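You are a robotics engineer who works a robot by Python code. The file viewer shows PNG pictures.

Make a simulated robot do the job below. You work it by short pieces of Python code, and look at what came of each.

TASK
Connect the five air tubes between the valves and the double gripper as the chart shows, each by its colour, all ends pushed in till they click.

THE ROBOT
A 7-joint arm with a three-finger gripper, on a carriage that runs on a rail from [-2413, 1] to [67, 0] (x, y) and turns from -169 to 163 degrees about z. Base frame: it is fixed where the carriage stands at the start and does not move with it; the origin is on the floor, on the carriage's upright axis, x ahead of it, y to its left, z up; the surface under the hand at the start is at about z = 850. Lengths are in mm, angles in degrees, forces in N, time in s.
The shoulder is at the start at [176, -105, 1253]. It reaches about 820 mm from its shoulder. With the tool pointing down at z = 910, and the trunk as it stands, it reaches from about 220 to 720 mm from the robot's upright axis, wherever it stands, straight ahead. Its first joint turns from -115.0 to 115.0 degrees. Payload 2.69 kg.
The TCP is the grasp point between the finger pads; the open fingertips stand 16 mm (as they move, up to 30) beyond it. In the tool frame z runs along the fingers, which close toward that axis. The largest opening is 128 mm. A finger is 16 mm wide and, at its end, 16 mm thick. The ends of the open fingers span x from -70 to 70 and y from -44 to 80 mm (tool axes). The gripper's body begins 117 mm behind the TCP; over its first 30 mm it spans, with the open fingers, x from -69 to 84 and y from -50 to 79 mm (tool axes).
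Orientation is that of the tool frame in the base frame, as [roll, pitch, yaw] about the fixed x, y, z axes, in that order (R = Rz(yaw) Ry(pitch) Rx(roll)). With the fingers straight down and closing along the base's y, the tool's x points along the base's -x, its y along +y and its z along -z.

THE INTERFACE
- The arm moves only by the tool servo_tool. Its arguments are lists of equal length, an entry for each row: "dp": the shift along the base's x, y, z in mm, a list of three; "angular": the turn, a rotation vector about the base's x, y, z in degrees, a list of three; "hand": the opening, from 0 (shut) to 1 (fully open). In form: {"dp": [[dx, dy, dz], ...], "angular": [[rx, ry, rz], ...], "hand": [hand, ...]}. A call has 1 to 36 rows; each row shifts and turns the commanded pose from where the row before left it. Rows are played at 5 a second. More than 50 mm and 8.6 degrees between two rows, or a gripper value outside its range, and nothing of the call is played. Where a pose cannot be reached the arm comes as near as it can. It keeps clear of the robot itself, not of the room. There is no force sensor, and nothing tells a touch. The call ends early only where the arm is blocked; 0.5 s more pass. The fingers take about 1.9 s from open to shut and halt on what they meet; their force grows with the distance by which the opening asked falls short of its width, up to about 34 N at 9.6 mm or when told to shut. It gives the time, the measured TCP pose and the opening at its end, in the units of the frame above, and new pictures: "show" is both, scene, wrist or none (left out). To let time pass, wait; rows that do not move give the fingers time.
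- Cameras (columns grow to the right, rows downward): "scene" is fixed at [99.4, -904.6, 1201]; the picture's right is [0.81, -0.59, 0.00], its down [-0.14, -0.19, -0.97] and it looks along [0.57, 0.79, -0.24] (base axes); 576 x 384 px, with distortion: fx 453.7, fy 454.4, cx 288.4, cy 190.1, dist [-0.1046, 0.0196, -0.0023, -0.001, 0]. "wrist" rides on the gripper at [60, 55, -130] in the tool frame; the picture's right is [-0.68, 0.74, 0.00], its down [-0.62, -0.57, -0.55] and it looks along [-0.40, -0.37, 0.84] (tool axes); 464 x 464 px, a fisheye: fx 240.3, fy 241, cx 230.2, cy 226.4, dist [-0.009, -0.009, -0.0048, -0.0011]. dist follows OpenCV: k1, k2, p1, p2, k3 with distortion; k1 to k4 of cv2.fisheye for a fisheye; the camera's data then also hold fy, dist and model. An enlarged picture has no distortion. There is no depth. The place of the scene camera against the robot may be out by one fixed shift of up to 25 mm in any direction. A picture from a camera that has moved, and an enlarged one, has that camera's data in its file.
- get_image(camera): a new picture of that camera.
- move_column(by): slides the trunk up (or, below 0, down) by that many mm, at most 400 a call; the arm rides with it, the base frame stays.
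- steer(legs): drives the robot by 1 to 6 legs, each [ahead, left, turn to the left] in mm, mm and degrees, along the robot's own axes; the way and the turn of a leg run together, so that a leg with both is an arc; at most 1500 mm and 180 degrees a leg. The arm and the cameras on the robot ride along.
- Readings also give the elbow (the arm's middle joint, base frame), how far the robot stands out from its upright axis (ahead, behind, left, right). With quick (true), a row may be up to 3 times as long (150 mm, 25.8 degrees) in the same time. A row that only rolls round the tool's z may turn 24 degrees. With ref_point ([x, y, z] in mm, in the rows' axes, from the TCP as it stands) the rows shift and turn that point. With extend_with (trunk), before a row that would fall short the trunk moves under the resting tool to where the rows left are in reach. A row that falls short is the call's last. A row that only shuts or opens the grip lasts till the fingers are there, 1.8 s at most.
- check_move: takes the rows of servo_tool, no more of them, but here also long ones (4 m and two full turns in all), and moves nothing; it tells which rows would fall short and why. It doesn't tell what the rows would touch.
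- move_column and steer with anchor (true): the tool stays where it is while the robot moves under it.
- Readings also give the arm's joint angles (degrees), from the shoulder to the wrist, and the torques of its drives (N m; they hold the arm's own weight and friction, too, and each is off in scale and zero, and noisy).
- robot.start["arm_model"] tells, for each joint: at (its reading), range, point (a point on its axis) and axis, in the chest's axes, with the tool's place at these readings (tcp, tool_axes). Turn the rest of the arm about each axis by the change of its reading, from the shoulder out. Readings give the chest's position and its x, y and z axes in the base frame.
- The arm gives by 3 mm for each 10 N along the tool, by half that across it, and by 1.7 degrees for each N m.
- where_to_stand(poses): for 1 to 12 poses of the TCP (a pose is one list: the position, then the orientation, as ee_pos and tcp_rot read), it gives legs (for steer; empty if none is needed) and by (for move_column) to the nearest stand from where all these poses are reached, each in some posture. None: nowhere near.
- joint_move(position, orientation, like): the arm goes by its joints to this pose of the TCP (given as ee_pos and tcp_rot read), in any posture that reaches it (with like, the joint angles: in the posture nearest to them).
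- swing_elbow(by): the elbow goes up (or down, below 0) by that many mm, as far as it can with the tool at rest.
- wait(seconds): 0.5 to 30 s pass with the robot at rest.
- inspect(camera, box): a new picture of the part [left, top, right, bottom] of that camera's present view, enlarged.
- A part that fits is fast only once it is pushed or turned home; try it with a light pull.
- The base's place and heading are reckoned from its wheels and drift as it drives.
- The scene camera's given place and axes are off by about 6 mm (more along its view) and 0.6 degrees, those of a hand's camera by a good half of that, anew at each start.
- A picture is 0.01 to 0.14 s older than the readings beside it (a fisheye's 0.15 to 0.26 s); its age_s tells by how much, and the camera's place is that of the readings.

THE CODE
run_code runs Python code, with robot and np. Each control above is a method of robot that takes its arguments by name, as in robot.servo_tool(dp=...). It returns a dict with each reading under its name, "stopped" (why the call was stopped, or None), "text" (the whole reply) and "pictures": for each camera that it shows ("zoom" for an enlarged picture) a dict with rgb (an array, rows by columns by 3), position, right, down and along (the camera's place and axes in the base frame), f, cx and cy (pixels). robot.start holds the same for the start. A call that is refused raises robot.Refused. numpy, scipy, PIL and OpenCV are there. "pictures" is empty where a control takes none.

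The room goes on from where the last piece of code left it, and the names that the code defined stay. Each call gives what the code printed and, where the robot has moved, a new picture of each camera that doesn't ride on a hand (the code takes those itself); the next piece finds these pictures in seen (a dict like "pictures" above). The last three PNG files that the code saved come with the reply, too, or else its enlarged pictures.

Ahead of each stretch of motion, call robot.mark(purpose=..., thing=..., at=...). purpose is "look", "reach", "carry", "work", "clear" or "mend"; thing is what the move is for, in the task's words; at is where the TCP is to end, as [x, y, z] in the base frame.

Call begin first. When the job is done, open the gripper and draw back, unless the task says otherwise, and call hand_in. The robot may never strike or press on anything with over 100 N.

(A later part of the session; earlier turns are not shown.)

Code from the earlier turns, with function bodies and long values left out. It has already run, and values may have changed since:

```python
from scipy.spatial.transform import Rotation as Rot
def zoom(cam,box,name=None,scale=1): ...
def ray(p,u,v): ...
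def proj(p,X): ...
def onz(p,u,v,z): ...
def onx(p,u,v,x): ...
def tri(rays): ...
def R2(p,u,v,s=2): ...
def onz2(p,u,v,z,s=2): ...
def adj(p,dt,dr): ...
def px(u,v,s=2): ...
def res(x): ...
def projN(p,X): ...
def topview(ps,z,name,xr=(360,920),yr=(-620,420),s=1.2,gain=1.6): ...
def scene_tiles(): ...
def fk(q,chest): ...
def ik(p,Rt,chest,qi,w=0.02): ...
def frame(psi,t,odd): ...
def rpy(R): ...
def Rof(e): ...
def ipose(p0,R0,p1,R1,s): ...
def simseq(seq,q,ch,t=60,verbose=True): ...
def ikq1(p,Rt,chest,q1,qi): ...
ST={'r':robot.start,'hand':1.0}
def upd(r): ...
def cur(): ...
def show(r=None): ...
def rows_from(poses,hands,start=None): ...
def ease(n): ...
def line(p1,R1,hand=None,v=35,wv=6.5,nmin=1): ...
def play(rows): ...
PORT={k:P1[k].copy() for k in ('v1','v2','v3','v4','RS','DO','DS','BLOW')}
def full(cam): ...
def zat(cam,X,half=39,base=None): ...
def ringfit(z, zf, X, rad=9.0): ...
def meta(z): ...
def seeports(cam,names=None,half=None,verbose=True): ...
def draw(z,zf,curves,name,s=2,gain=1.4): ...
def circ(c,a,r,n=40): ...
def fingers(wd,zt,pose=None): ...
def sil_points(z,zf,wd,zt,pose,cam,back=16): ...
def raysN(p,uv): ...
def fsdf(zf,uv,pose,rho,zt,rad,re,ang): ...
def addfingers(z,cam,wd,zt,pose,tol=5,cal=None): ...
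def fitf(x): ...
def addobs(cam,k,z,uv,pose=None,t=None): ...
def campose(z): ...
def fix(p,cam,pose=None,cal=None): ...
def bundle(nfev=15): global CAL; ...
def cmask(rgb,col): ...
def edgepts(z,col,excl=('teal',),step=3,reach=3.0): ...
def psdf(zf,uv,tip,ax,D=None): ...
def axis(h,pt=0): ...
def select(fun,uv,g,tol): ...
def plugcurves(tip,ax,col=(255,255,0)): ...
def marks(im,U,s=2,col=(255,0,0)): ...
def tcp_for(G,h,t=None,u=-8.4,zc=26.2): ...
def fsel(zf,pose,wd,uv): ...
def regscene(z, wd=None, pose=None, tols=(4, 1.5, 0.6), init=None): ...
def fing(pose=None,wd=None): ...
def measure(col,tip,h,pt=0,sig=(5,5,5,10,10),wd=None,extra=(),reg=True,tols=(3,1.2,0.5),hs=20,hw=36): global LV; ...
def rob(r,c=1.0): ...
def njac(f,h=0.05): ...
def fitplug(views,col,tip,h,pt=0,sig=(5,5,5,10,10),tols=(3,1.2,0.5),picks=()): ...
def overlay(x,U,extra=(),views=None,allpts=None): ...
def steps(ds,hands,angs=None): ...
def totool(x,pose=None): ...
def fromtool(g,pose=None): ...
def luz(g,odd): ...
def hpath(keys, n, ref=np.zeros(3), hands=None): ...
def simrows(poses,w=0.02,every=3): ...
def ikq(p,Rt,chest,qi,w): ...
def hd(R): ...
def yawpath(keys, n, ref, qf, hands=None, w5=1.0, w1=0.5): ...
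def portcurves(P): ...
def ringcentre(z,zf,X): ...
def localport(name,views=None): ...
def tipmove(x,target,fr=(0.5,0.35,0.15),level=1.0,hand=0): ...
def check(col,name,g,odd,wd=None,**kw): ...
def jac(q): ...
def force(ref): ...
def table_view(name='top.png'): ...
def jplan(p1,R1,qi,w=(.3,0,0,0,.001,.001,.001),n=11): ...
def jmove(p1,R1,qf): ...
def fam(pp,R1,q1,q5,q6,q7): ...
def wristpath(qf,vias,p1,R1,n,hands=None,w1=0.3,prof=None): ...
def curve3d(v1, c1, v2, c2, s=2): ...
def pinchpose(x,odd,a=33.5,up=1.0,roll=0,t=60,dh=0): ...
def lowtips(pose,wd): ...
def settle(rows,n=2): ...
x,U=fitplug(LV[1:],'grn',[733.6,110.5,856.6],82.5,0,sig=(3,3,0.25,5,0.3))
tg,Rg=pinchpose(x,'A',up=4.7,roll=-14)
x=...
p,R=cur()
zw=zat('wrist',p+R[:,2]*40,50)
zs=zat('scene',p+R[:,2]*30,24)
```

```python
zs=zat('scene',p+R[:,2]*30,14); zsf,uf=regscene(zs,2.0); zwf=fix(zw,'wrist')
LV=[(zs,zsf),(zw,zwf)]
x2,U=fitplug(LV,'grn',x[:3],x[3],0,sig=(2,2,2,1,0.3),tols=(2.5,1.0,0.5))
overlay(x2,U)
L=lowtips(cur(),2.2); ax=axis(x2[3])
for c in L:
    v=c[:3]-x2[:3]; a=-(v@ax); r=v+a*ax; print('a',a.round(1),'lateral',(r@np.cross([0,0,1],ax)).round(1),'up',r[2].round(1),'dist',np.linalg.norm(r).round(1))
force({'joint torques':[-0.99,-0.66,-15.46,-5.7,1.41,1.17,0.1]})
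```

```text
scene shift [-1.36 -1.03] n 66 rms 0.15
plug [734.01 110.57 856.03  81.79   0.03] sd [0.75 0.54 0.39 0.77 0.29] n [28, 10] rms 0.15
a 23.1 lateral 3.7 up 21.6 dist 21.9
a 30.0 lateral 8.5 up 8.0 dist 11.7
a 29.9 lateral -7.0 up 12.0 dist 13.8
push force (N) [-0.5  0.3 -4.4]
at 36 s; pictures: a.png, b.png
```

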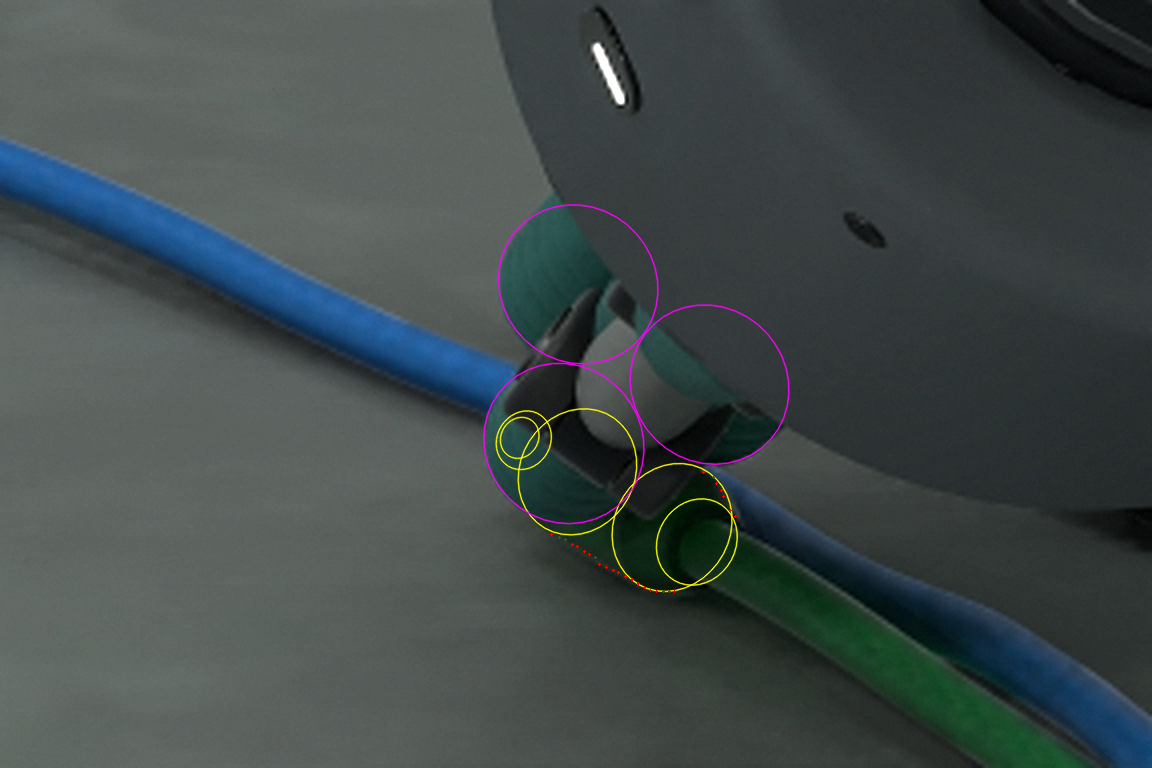

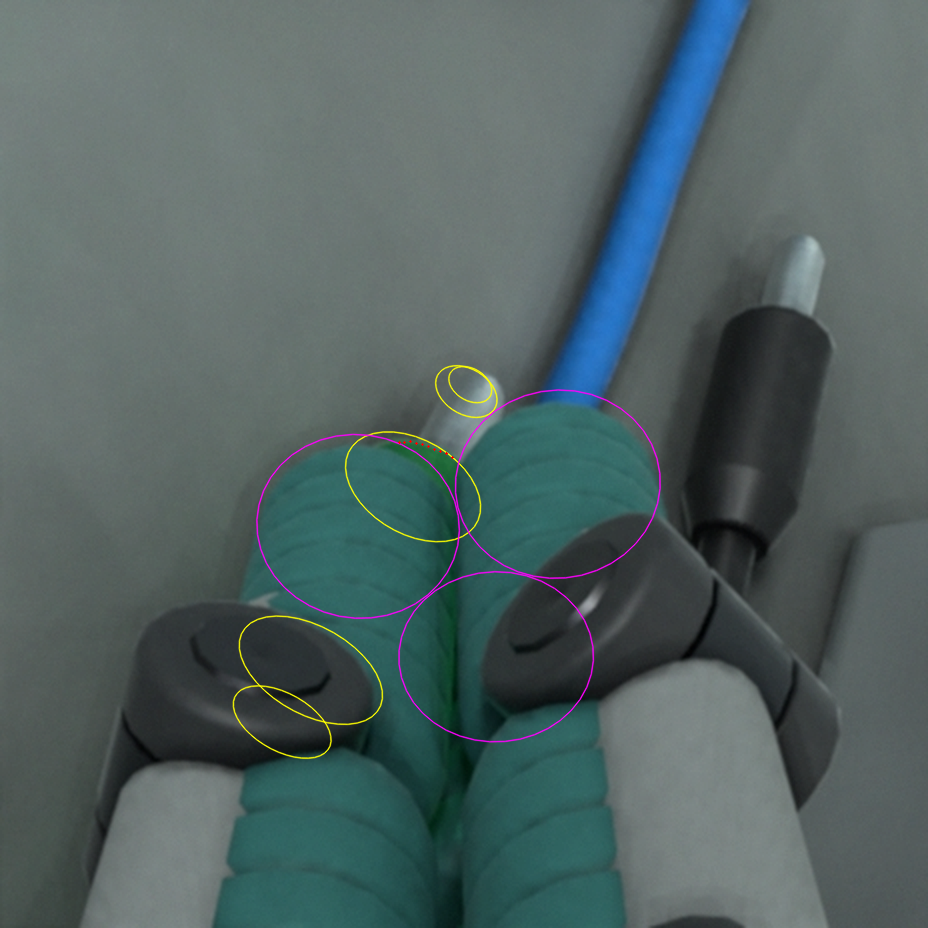

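```python
robot.mark(purpose='mend',thing='green tube, valve end: pinch again lower',at=[721.5,61,879.5])
RF={'joint torques':[-0.99,-0.66,-15.46,-5.7,1.41,1.17,0.1]}
play(settle(steps([[0,0,0],[0,0,-1.3]],[22/128,22/128]))); force(RF)
p,R=cur(); zs=zat('scene',p+R[:,2]*30,14); zsf,uf=regscene(zs); zw=zat('wrist',x[:3]-axis(x[3])*14,36); LV=[(zs,zsf),(zw,fix(zw,'wrist'))]
x2,U=fitplug(LV[1:],'grn',[734,111,856.3],82.3,0,sig=(3,3,0.3,5,0.3)); overlay(x2,U,views=LV[1:]); luz(totool(x2),'A'); print(lowtips(cur(),22))
```

```text
t 36.9 stop None pos [722.2, 61.3, 882.9] rot [119.3, 14.6, 171.7] w 22.2 
  q [51.5, -44.5, 44.0, 81.1, 48.0, 79.3, -67.9] tq [-0.14, -1.17, -11.75, -2.4, -0.71, 0.18, 0.2] chest [62.9, 0.0, 939.3]
push force (N) [-3.7 -1.3 -6.7]
scene shift [-2.29  0.17] n 77 rms 0.20
plug [731.78 108.02 856.26  80.09   0.02] sd [1.89 1.28 0.3  3.17 0.3 ] n [13] rms 0.14
in hand (l,u,z): tip [ 4.07  0.22 54.48] yaw -1.6 angle to fingers 28.9 at a=33.5 [  4.98 -15.98  25.17]
[[725.89  93.3  886.61 879.21]
 [714.26  80.83 858.26 850.86]
 [745.94  76.2  866.6  859.2 ]]
at 37 s; pictures: scene, a.png
```

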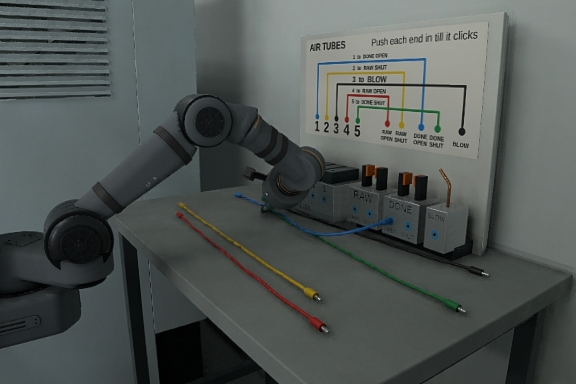

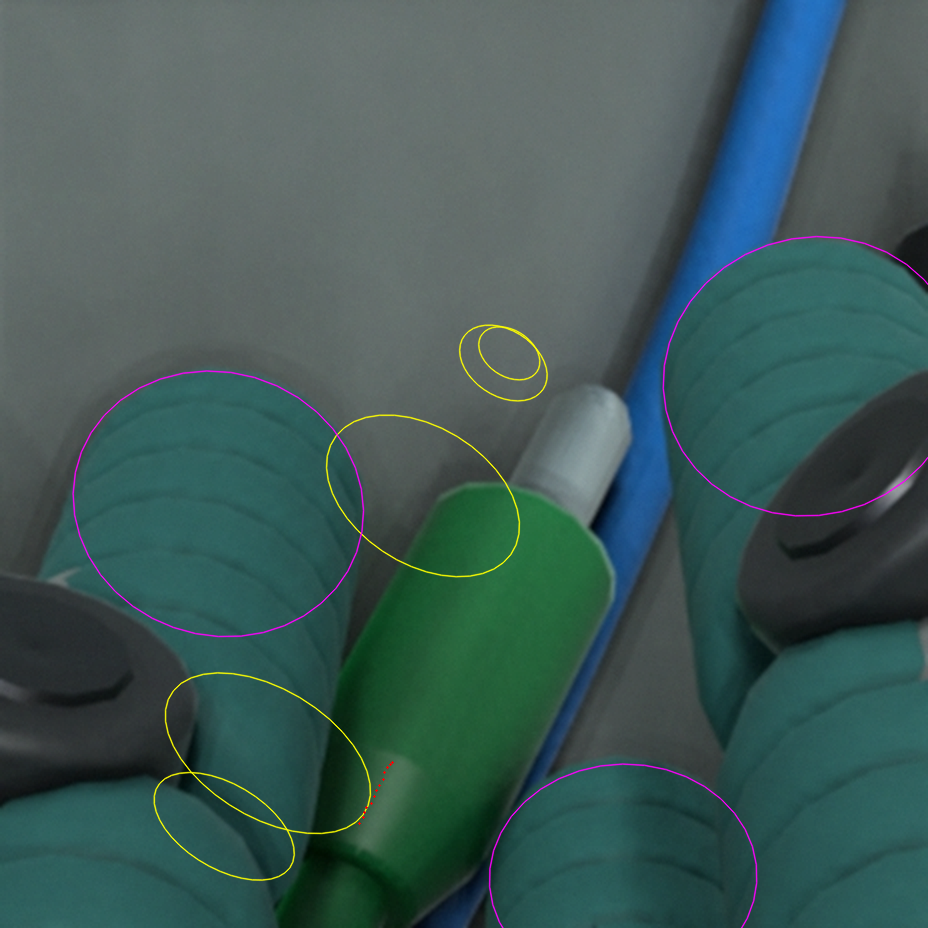

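```python
x2,U=fitplug(LV[1:],'grn',[738,107,856.3],80,0,sig=(5,5,3,8,3),tols=(6,3,1.2,0.5)); overlay(x2,[[],U[0]]); luz(totool(x2),'A')
zs=zat('scene',p+R[:,2]*30,20); draw(zs,zs,[],'c.png',gain=2.2)
```

```text
plug [740.35 110.19 856.96  81.07  -0.3 ] sd [0.76 0.87 0.93 0.87 1.08] n [102] rms 0.09
in hand (l,u,z): tip [-4.01  0.67 58.1 ] yaw -0.5 angle to fingers 28.8 at a=33.5 [ -3.7  -15.5   28.76]
at 37 s; pictures: a.png, b.png, c.png
```

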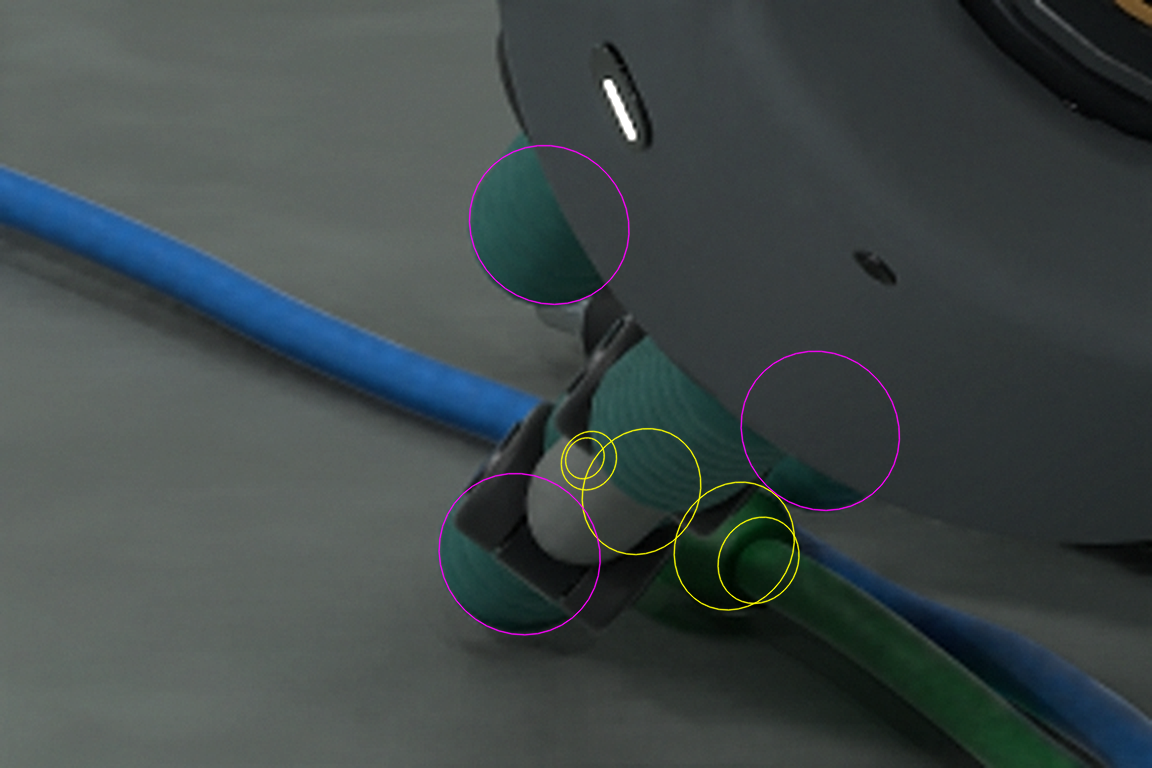

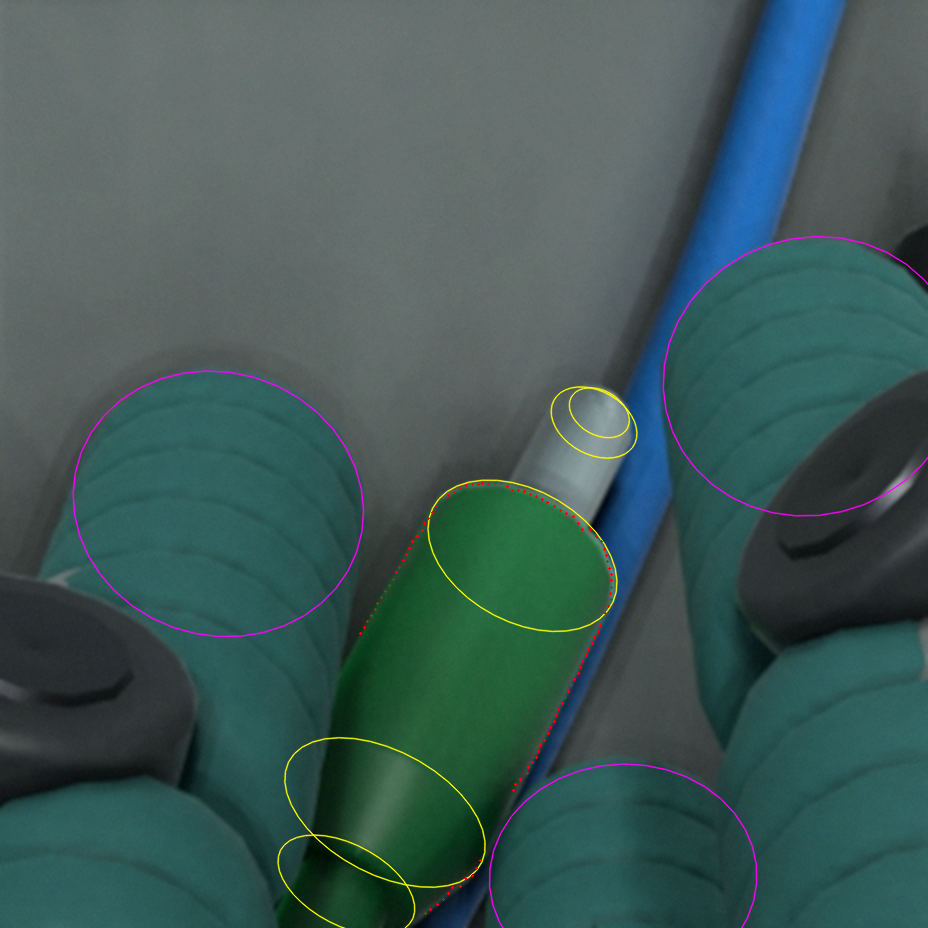

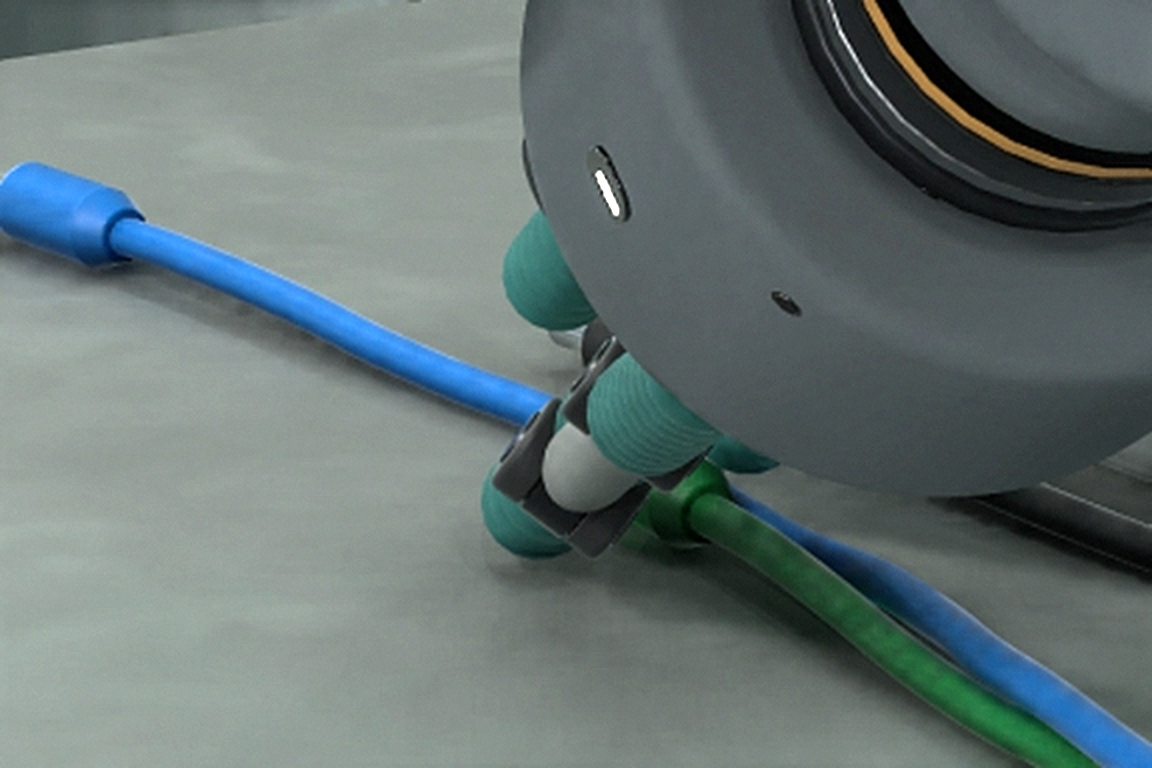

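```python
xp=x2.copy(); xp[:3]-=[0.5,0.3,0.45]
tg,Rg=pinchpose(xp,'A',up=3.9,roll=-12,a=33.0); cmd=np.array([721.5,60.9,878.7]); d=tg-[0,0,0.9]-cmd; print(tg,d)
w=np.degrees(Rot.from_matrix(Rg@pinchpose(x,'A',roll=-14)[1].T).as_rotvec()); print(w)
play(settle(steps([[0,0,6],[d[0],d[1],0],[0,0,d[2]-6]],[26/128,26/128,22/128],[w*0.3,w*0.7,[0,0,0]]))); force(RF)
zw=zat('wrist',x2[:3]-axis(x2[3])*14,36); LV=[None,(zw,fix(zw,'wrist'))]
x2,U=fitplug(LV[1:],'grn',x2[:3],x2[3],0,sig=(5,5,1,8,1),tols=(5,3,1.2,0.5)); overlay(x2,U,views=LV[1:]); luz(totool(x2),'A'); print(lowtips(cur(),22))
```

```text
[726.91  59.6  879.91] [ 5.41 -1.3   0.31]
[ 0.29  1.98 -1.29]
t 38.0 stop None pos [724.4, 58.6, 880.1] rot [119.8, 11.9, 170.9] w 21.5 
  q [50.4, -42.9, 44.4, 80.0, 46.4, 80.0, -64.4] tq [-1.18, -0.5, -13.48, -5.25, 0.95, 0.19, 0.02] chest [62.5, -0.2, 938.6]
push force (N) [ 2.4  0.7 -4.1]
plug [735.27 110.   856.03  81.54  -0.18] sd [0.62 0.85 0.79 0.74 0.81] n [102] rms 0.10
in hand (l,u,z): tip [ 2.42  5.18 57.5 ] yaw 0.7 angle to fingers 29.8 at a=33.5 [  2.03 -11.45  28.42]
[[728.77  90.54 883.58 876.21]
 [715.6   78.23 855.84 848.47]
 [747.57  73.11 862.66 855.29]]
at 38 s; pictures: scene, a.png
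```

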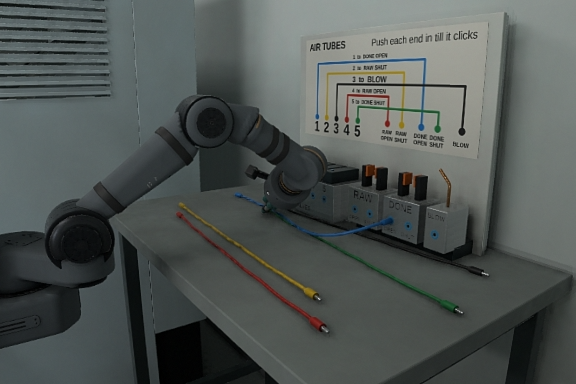

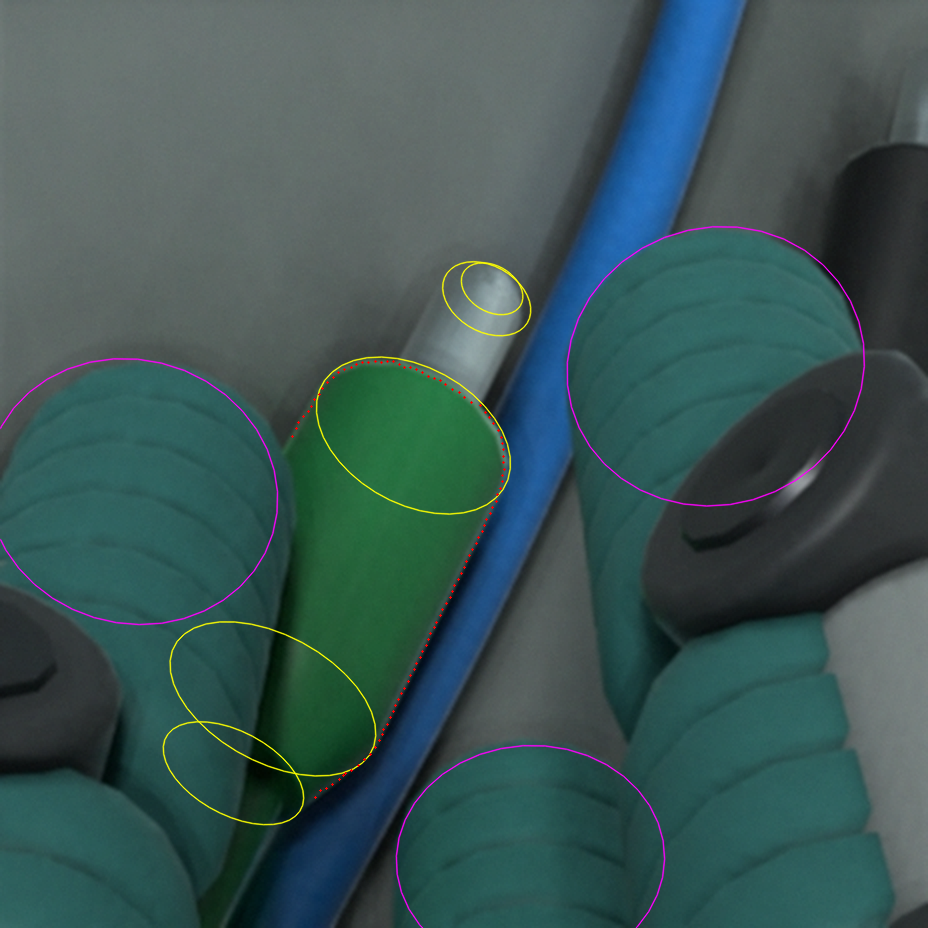

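```python
play(steps([[0,0,0],[0,0,0]],[0,0])); force(RF)
if 12<ST['r']['gripper_width']<19:
    robot.mark(purpose='carry',thing='green tube, valve end, to valve 5',at=[745,-61,925])
    p,R=cur(); play(settle(line(p+[-14,-4,22],frame(82,60,'A'),v=7,wv=4)))
    g=(np.array([0,6.5,59]),np.array([0,0.5,0.866])); y=fromtool(g)
    x=measure('grn',y[:3],y[3],y[4],sig=(3,3,3,10,10),wd=ST['r']['gripper_width']-1); g=totool(x); luz(g,'A')
```

```text
t 43.4 stop None pos [725.7, 59.7, 878.8] rot [120.1, 11.8, 170.9] w 14.0 
  q [50.2, -42.8, 44.5, 79.8, 46.2, 79.8, -64.1] tq [-0.93, -1.09, -14.3, -4.92, 0.95, 0.7, 0.04] chest [62.9, -0.2, 938.6]
push force (N) [ 0.2  0.3 -2.5]
t 44.7 stop None pos [713.4, 55.4, 900.4] rot [119.7, 0.1, 172.1] w 14.0 
  q [46.2, -37.0, 45.2, 72.3, 35.0, 92.7, -52.5] tq [-0.61, -0.86, -15.7, -5.72, 1.73, 1.38, 0.01] chest [63.0, 0.1, 938.5]
scene shift [ 0.08 -0.25] n 60 rms 0.27
plug [720.63 108.29 877.13  81.44   0.12] sd [0.38 0.54 1.08 0.49 1.5 ] n [11, 71] rms 0.08
in hand (l,u,z): tip [ 0.15  6.24 57.9 ] yaw -0.7 angle to fingers 29.8 at a=33.5 [  0.53 -10.42  28.84]
at 45 s; pictures: scene, a.png, b.png
```

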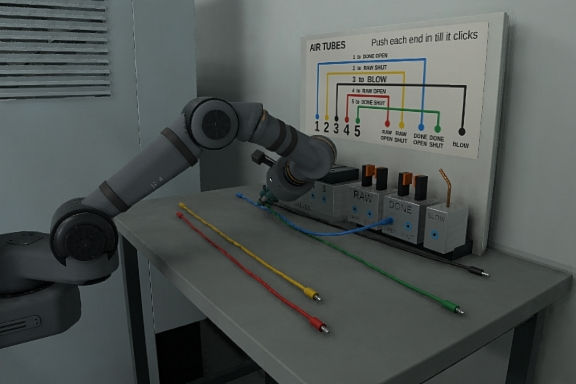

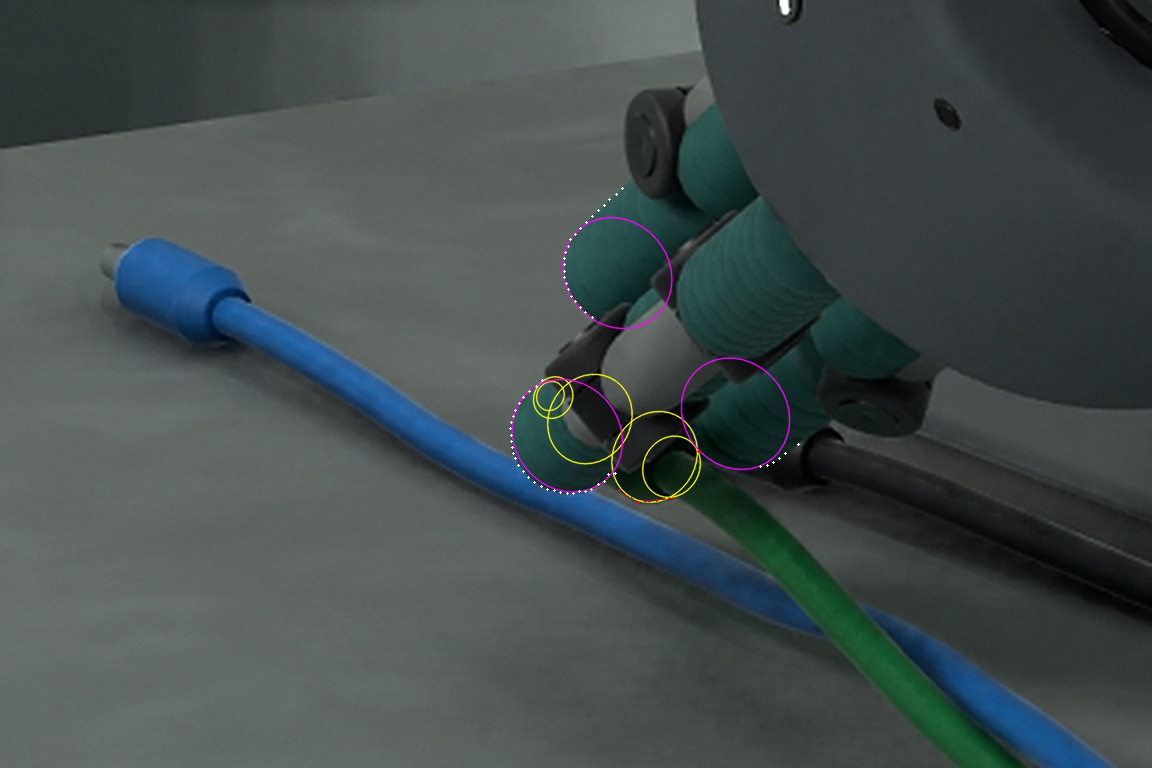

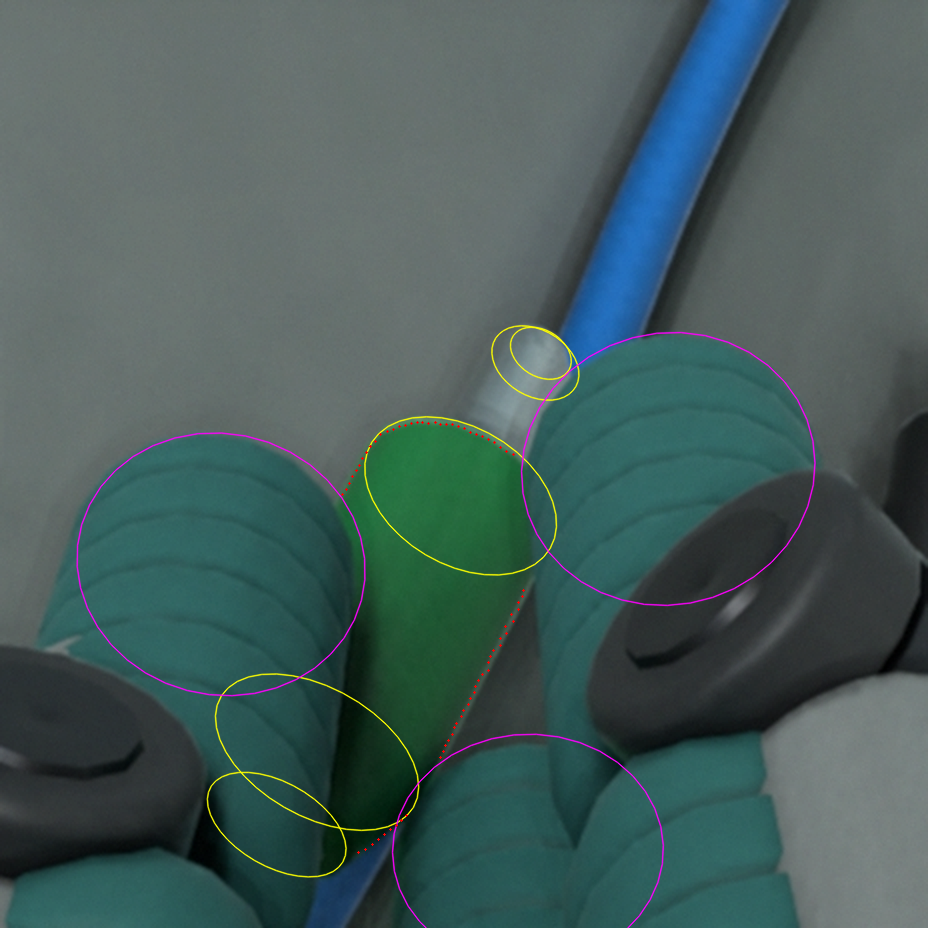

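```python
P=PORT['v5']; ch=np.array(ST['r']['chest position']); Rf=frame(0.5,60,'A'); pf=P-[12,0,0]-Rf@g[0]
for q1 in (0,30,50,70,90):
    q,e=fam(pf,Rf,q1,70,-15,30); print(np.round(q),round(e,1))
qf,e=fam(pf,Rf,75,70,-15,30)
rows,poses=yawpath([([722,65,908],58,57,0),([738,0,918],32,53,0),([768,-52,912],8,57,0),(P-[12,0,0],0.5,60,0)],18,g[0],qf)
print(robot.check_move(**rows)['text']); simrows(poses,every=2)
```

```text
[  0.  16.   3. 136. -32. -27. 125.] 0.0
[ 30. -33.   5. 134.  13. -22.  90.] 0.0
[ 50. -62.  12. 124.  37. -21.  70.] 0.0
[ 70. -84.  21. 110.  55. -18.  52.] 0.0
[  90. -104.   30.   93.   79.  -14.   25.] 0.0
rows 18 max step 11.4 5.7
0 [ 47. -38.  42.  77.  37.  89. -51.] [79. 60. -0.] [721. 104. 882.]
2 [ 50. -40.  34.  87.  44.  80. -47.] [72. 59. -0.] [721.  91. 894.]
4 [ 53. -44.  26.  98.  51.  68. -41.] [62. 57. -0.] [722.  73. 905.]
6 [ 57. -52.  19. 101.  50.  55. -22.] [51. 52. -0.] [724.  49. 912.]
8 [ 61. -59.  15. 103.  48.  42.  -5.] [40. 50. -0.] [731.  20. 917.]
10 [ 65. -66.  13. 107.  51.  29.   9.] [29. 50. -0.] [741.  -8. 918.]
12 [ 69. -75.  13. 109.  54.  13.  22.] [18. 52.  0.] [752. -34. 916.]
14 [ 76. -86.  17. 108.  57.  -2.  35.] [ 8. 56.  0.] [767. -51. 912.]
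16 [ 77. -90.  22. 107.  59. -14.  44.] [ 2. 59.  0.] [787. -59. 907.]
max step 11.6 6.4
every row is in reach
1 [ 49. -39.  39.  81.  40.  85. -49.] 0.0
3 [ 51. -42.  31.  92.  47.  74. -44.] 0.0
5 [ 52. -43.  21. 102.  52.  62. -35.] 0.0
7 [ 48. -42.  13. 107.  49.  51. -17.] 0.0
9 [ 46. -40.   7. 114.  53.  39.  -7.] 0.0
11 [ 44. -40.   3. 120.  62.  26.  -1.] 0.0
13 [ 41. -40.   1. 127.  94.  12. -19.] 0.1
15 [ 16.  -7.  -1. 136. 128.  20. -57.] 0.0
17 [  5.   8.   3. 137. 142.  26. -73.] 0.0
at 47 s; pictures: scene
```

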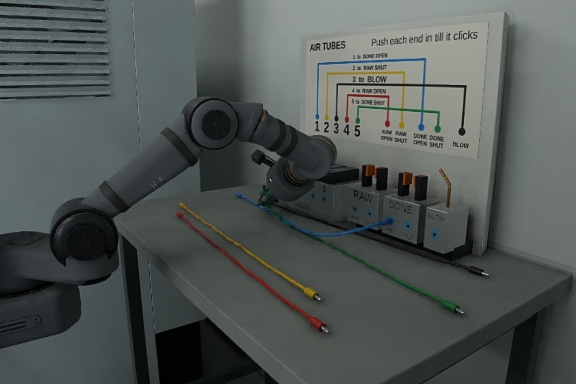

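```python
def check(col,name,g,odd,wd=None,wide=False,**kw):
    y=fromtool(g); x=measure(col,y[:3],y[3],y[4],sig=(3,3,3,6,6) if wide else (2,2,2,3,3),wd=wd or ST['r']['gripper_width']-0.7,extra=portcurves(PORT[name]),hw=40 if wide else 36,hs=16,tols=(3,1.5,0.8,0.5) if wide else (1.5,0.8,0.5),**kw); g=totool(x); luz(g,odd)
    Pl=localport(name); print('tip-port',x[:3]-Pl,'heading, pitch',x[3:]); return x,g,Pl
play(settle(rows,1))
x,g,Pl=check('grn','v5',g,'A',wide=True)
```

```text
t 53.1 stop None pos [740.6, -62.5, 928.4] rot [120.2, 0.3, 90.6] w 14.0 
  q [13.2, -5.8, 2.1, 137.3, 154.6, 23.3, -81.7] tq [-0.98, -0.43, -7.78, -6.05, 0.27, 1.59, 0.04] chest [63.9, -0.4, 937.4]
scene shift [-0.76 -0.77] n 127 rms 0.24
plug [794.62 -62.01 903.98   0.04  -0.82] sd [0.11 0.21 0.25 0.46 0.53] n [41, 76] rms 0.14
in hand (l,u,z): tip [ 0.05  6.07 58.97] yaw -0.6 angle to fingers 29.4 at a=33.5 [  0.38 -10.36  29.78]
  ring [ 0.   0.8 -1. ] 90 8.75
  ring [ 0.   -1.12 -1.84] 81 8.81
port v5 [806.67 -61.8  904.15] miss [0.09, 0.1]
tip-port [-12.05  -0.21  -0.16] heading, pitch [ 0.04 -0.82]
at 53 s; pictures: scene, a.png, b.png
```

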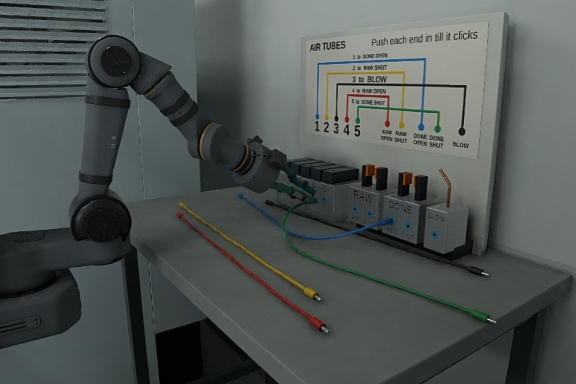

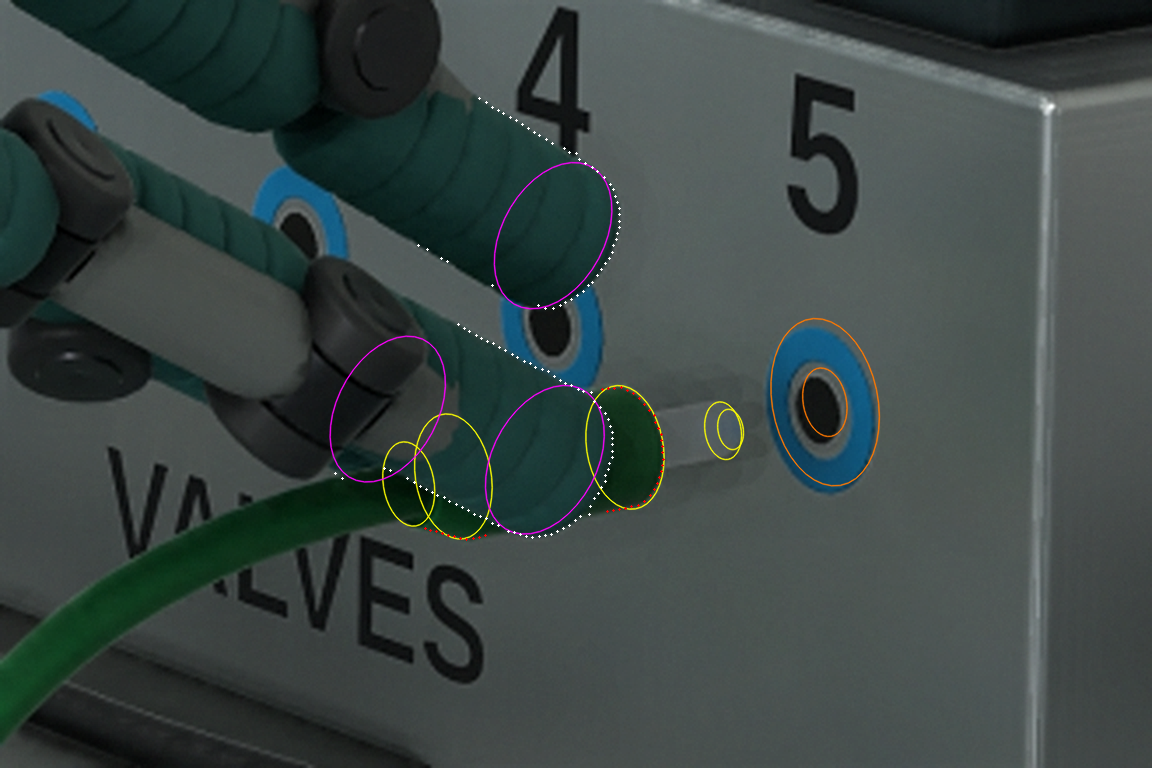

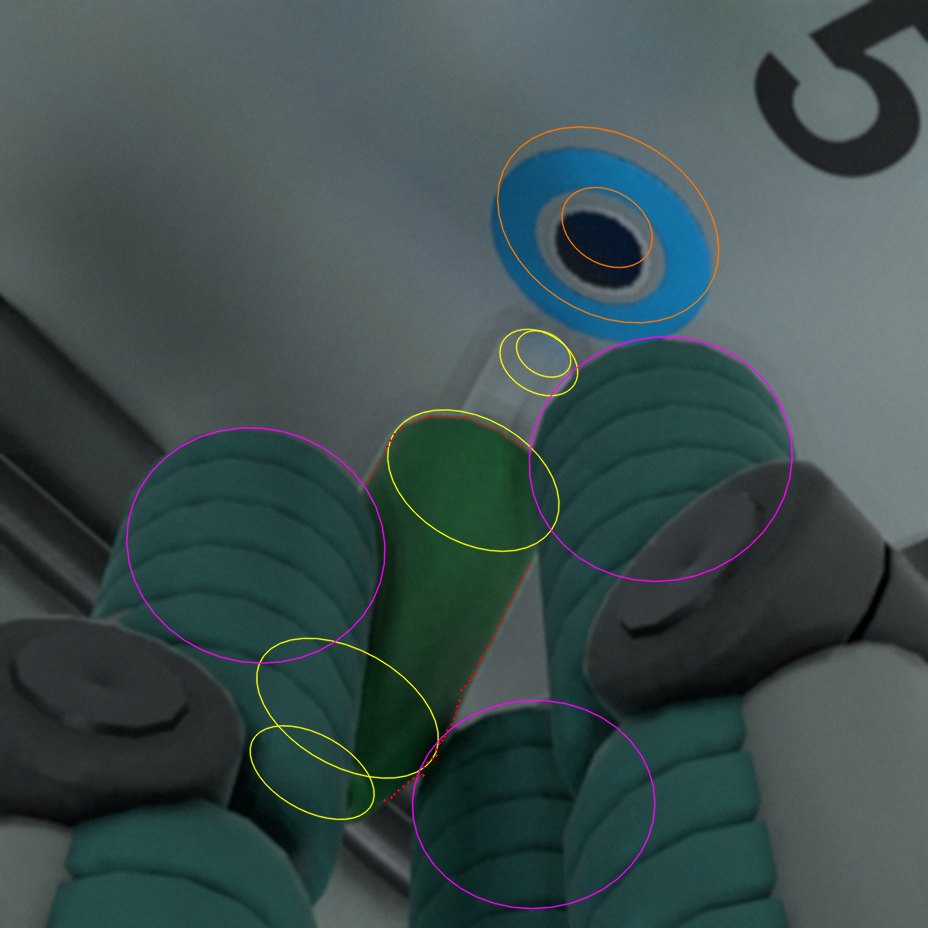

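```python
def tipmove(x,target,fr=(0.5,0.35,0.15),level=1.0,hand=0,n=2):
    p,R=cur(); a=axis(*x[3:]); w=np.cross(a,[1,0,0]); w=w*level
    d=np.array(target)-x[:3]; rows=settle(steps([d*f for f in fr],[hand]*len(fr),[np.degrees(w)*f for f in fr]),n)
    rows['ref_point']=[float(v) for v in x[:3]-p]; return play(rows)
tipmove(x,Pl-[2.5,0,0],n=1); REF=dict(ST['r'])
x,g,Pl=check('grn','v5',g,'A')
```

```text
t 56.3 stop None pos [749.1, -61.4, 928.5] rot [119.5, 0.0, 90.7] w 14.0 
  q [10.2, -1.1, 3.9, 136.3, 150.8, 25.4, -80.1] tq [-0.04, -0.93, -8.75, -6.0, 0.14, 1.65, 0.09] chest [64.0, -0.5, 937.0]
scene shift [-1.41  0.55] n 120 rms 0.21
plug [803.42 -60.76 904.71   0.13  -0.13] sd [0.12 0.2  0.27 0.46 0.55] n [40, 78] rms 0.17
in hand (l,u,z): tip [-0.03  6.05 59.  ] yaw -0.6 angle to fingers 29.4 at a=33.5 [  0.31 -10.38  29.8 ]
  ring [0.   1.86 0.17] 79 8.76
  ring [ 0.   -0.47 -0.79] 52 8.85
port v5 [806.43 -61.04 905.44] miss [0.07, 0.08]
tip-port [-3.01  0.27 -0.72] heading, pitch [ 0.13 -0.13]
at 56 s; pictures: scene, a.png, b.png
```

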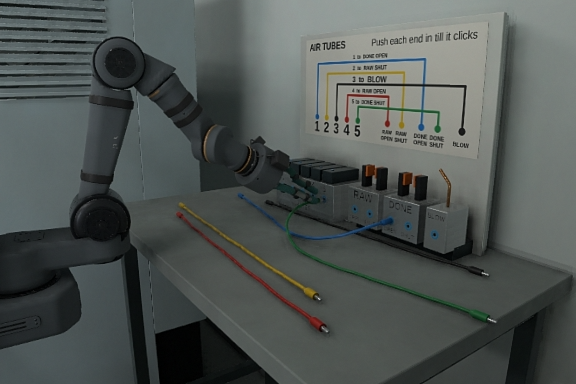

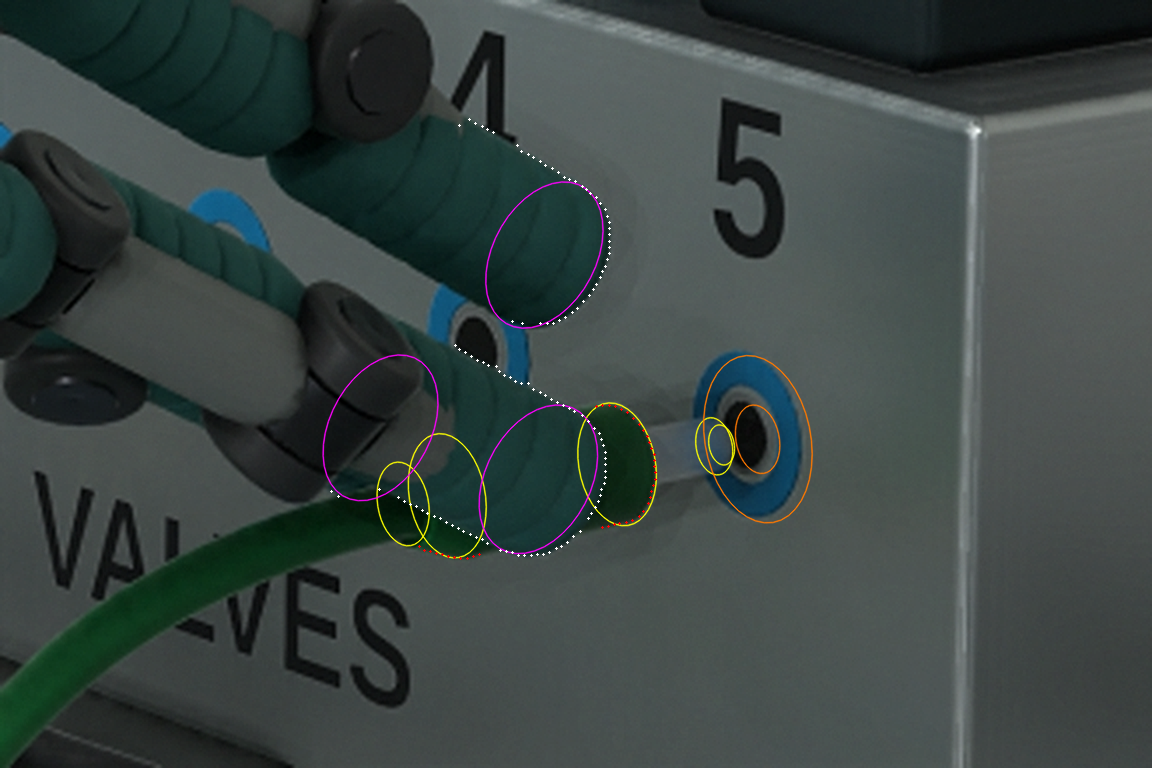

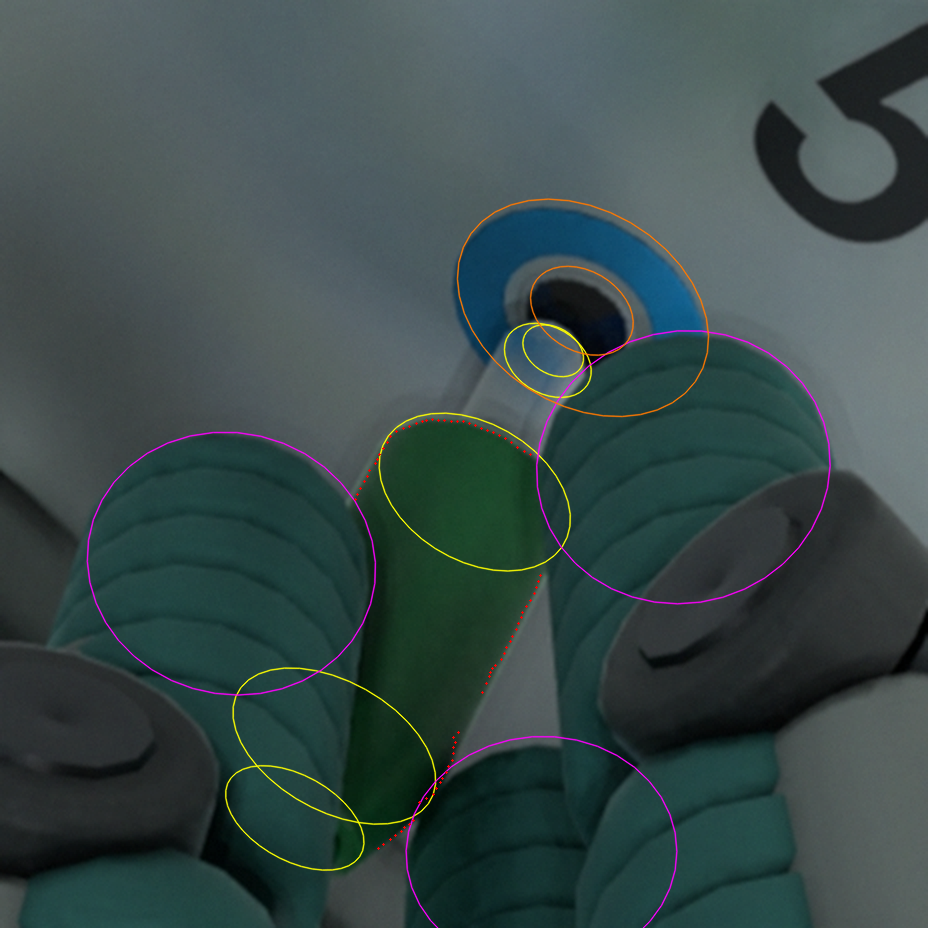

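```python
def pushin(x,Pl,extra=8.0):
    e=Pl-x[:3]; rest=e[0]+14+extra-1.5
    ds=[[1.5,e[1],e[2]]]+[[rest*f,0,0] for f in (0.14,0.18,0.2,0.2,0.16,0.12)]
    return play(settle(steps(ds,[0]*len(ds)),2))
robot.mark(purpose='work',thing='green tube, push into valve 5',at=[767,-61,928])
pushin(x,Pl,8); force(REF)
x,g,Pl=check('grn','v5',g,'A')
```

```text
t 58.2 stop None pos [766.9, -61.6, 928.8] rot [120.3, 0.1, 90.7] w 14.0 
  q [4.7, 7.1, 7.1, 130.9, 142.0, 23.1, -71.7] tq [-0.72, -1.48, -8.57, -10.53, 0.6, 3.06, 0.07] chest [61.6, 0.6, 938.0]
push force (N) [16.3 -0.8 -2.1]
scene shift [-1.25  0.1 ] n 133 rms 0.20
plug [820.85 -61.06 904.98   0.14   0.18] sd [0.2  0.53 0.36 0.95 0.67] n [37, 22] rms 0.14
in hand (l,u,z): tip [-0.08  6.66 58.6 ] yaw -0.6 angle to fingers 30.5 at a=33.5 [  0.25 -10.33  29.73]
  ring [ 0.    1.64 -0.26] 62 8.75
  ring [ 0.   -0.24 -1.33] 27 8.86
port v5 [806.74 -60.85 904.85] miss [0.1, 0.11]
tip-port [14.12 -0.2   0.13] heading, pitch [0.14 0.18]
at 58 s; pictures: scene, a.png, b.png
```

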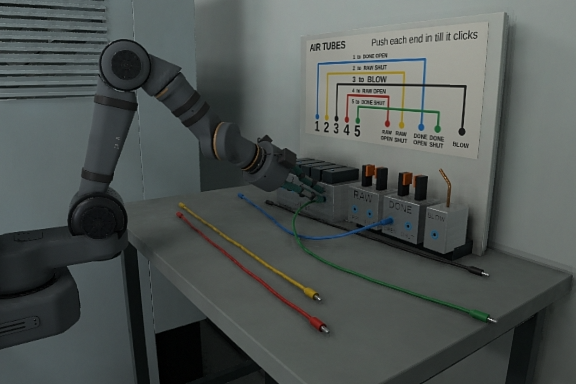

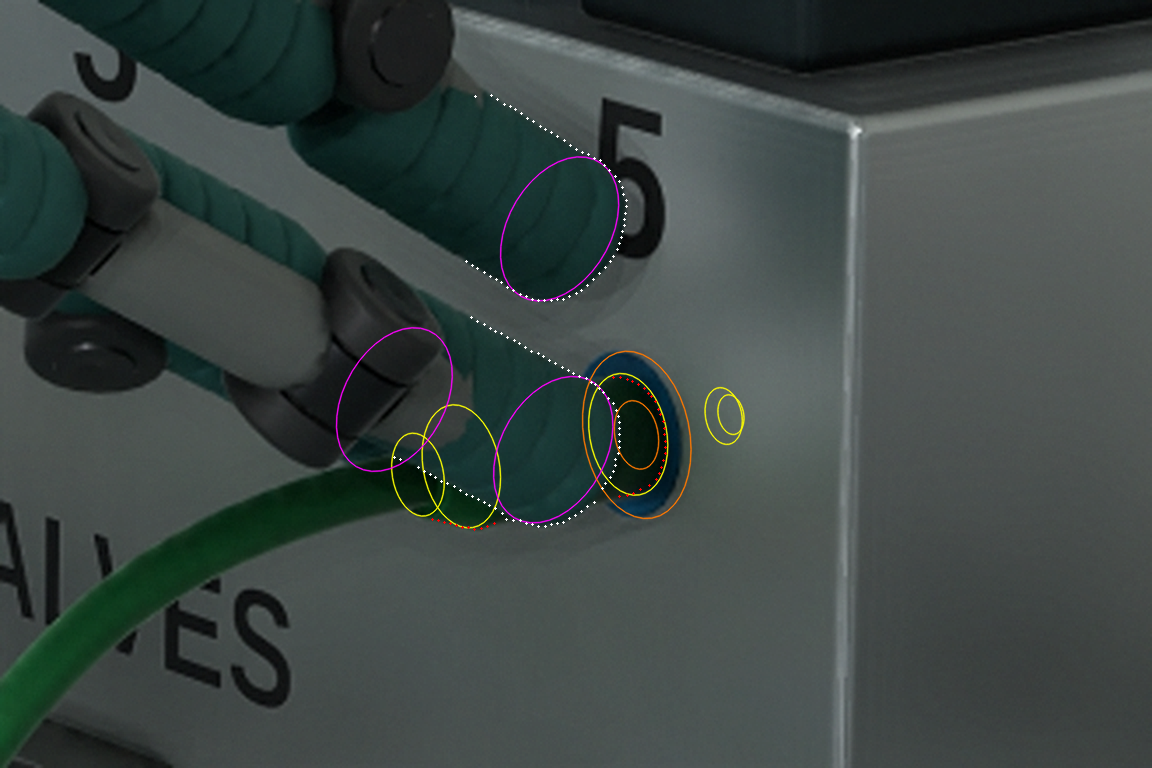

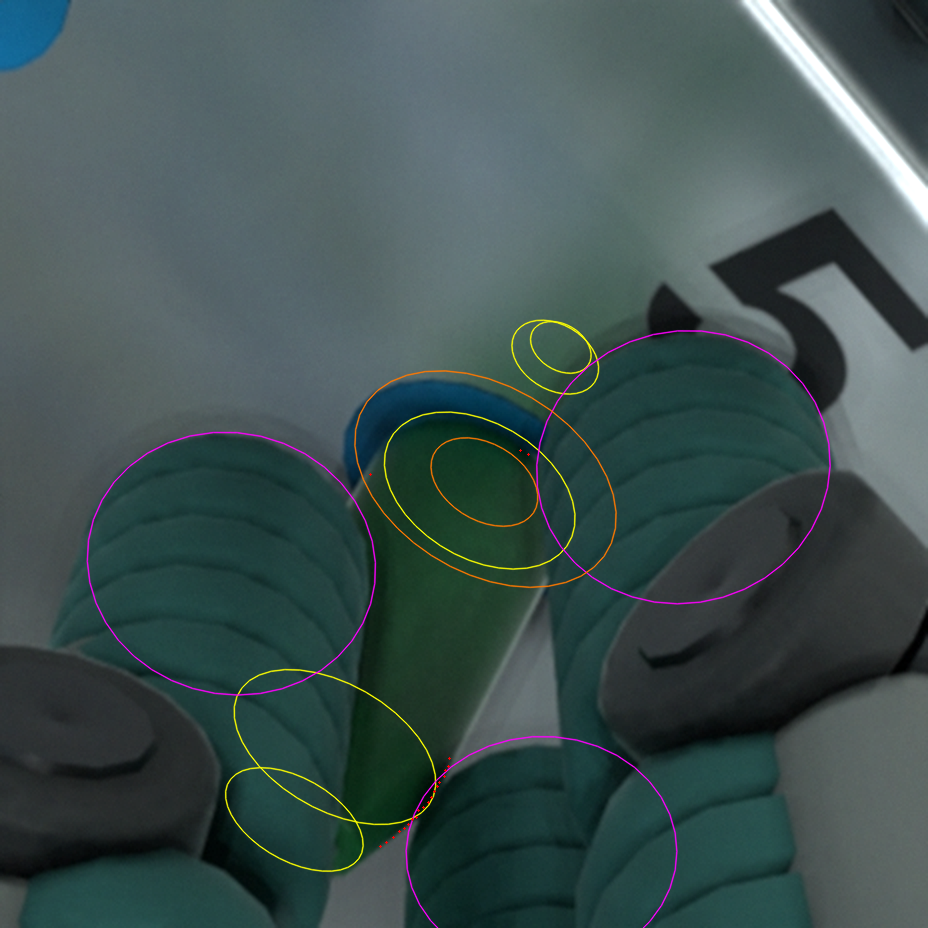

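```python
def tug(extra=8.0,more=2.0,pull=5.5):
    b=extra+more+pull
    r=play(settle(steps([[more,0,0],[0,0,0],[-0.4*b,0,0],[-0.35*b,0,0],[-0.25*b,0,0]],[0]*5),2)); force(REF); return r
tug()
x,g,Pl=check('grn','v5',g,'A')
```

```text
t 61.7 stop None pos [764.4, -61.3, 928.5] rot [119.0, 0.1, 90.6] w 14.0 
  q [3.9, 8.9, 6.4, 133.1, 142.2, 26.5, -74.3] tq [-0.26, 0.05, -9.07, -4.25, 0.25, 0.44, 0.09] chest [64.9, -0.1, 938.0]
push force (N) [-6.8 -0.3 -0.3]
scene shift [-1.76  0.19] n 133 rms 0.19
plug [818.54 -61.74 905.18  -1.42   0.2 ] sd [0.12 0.21 0.26 0.46 0.54] n [40, 51] rms 0.16
in hand (l,u,z): tip [-0.97  5.85 58.65] yaw -2.0 angle to fingers 29.2 at a=33.5 [  0.21 -10.48  29.43]
  ring [ 0.    2.43 -0.3 ] 62 8.76
  ring [ 0.   -0.4  -1.85] 28 8.86
port v5 [806.11 -60.75 905.  ] miss [0.16, 0.18]
tip-port [12.43 -0.99  0.19] heading, pitch [-1.42  0.2 ]
at 62 s; pictures: scene, a.png, b.png
```

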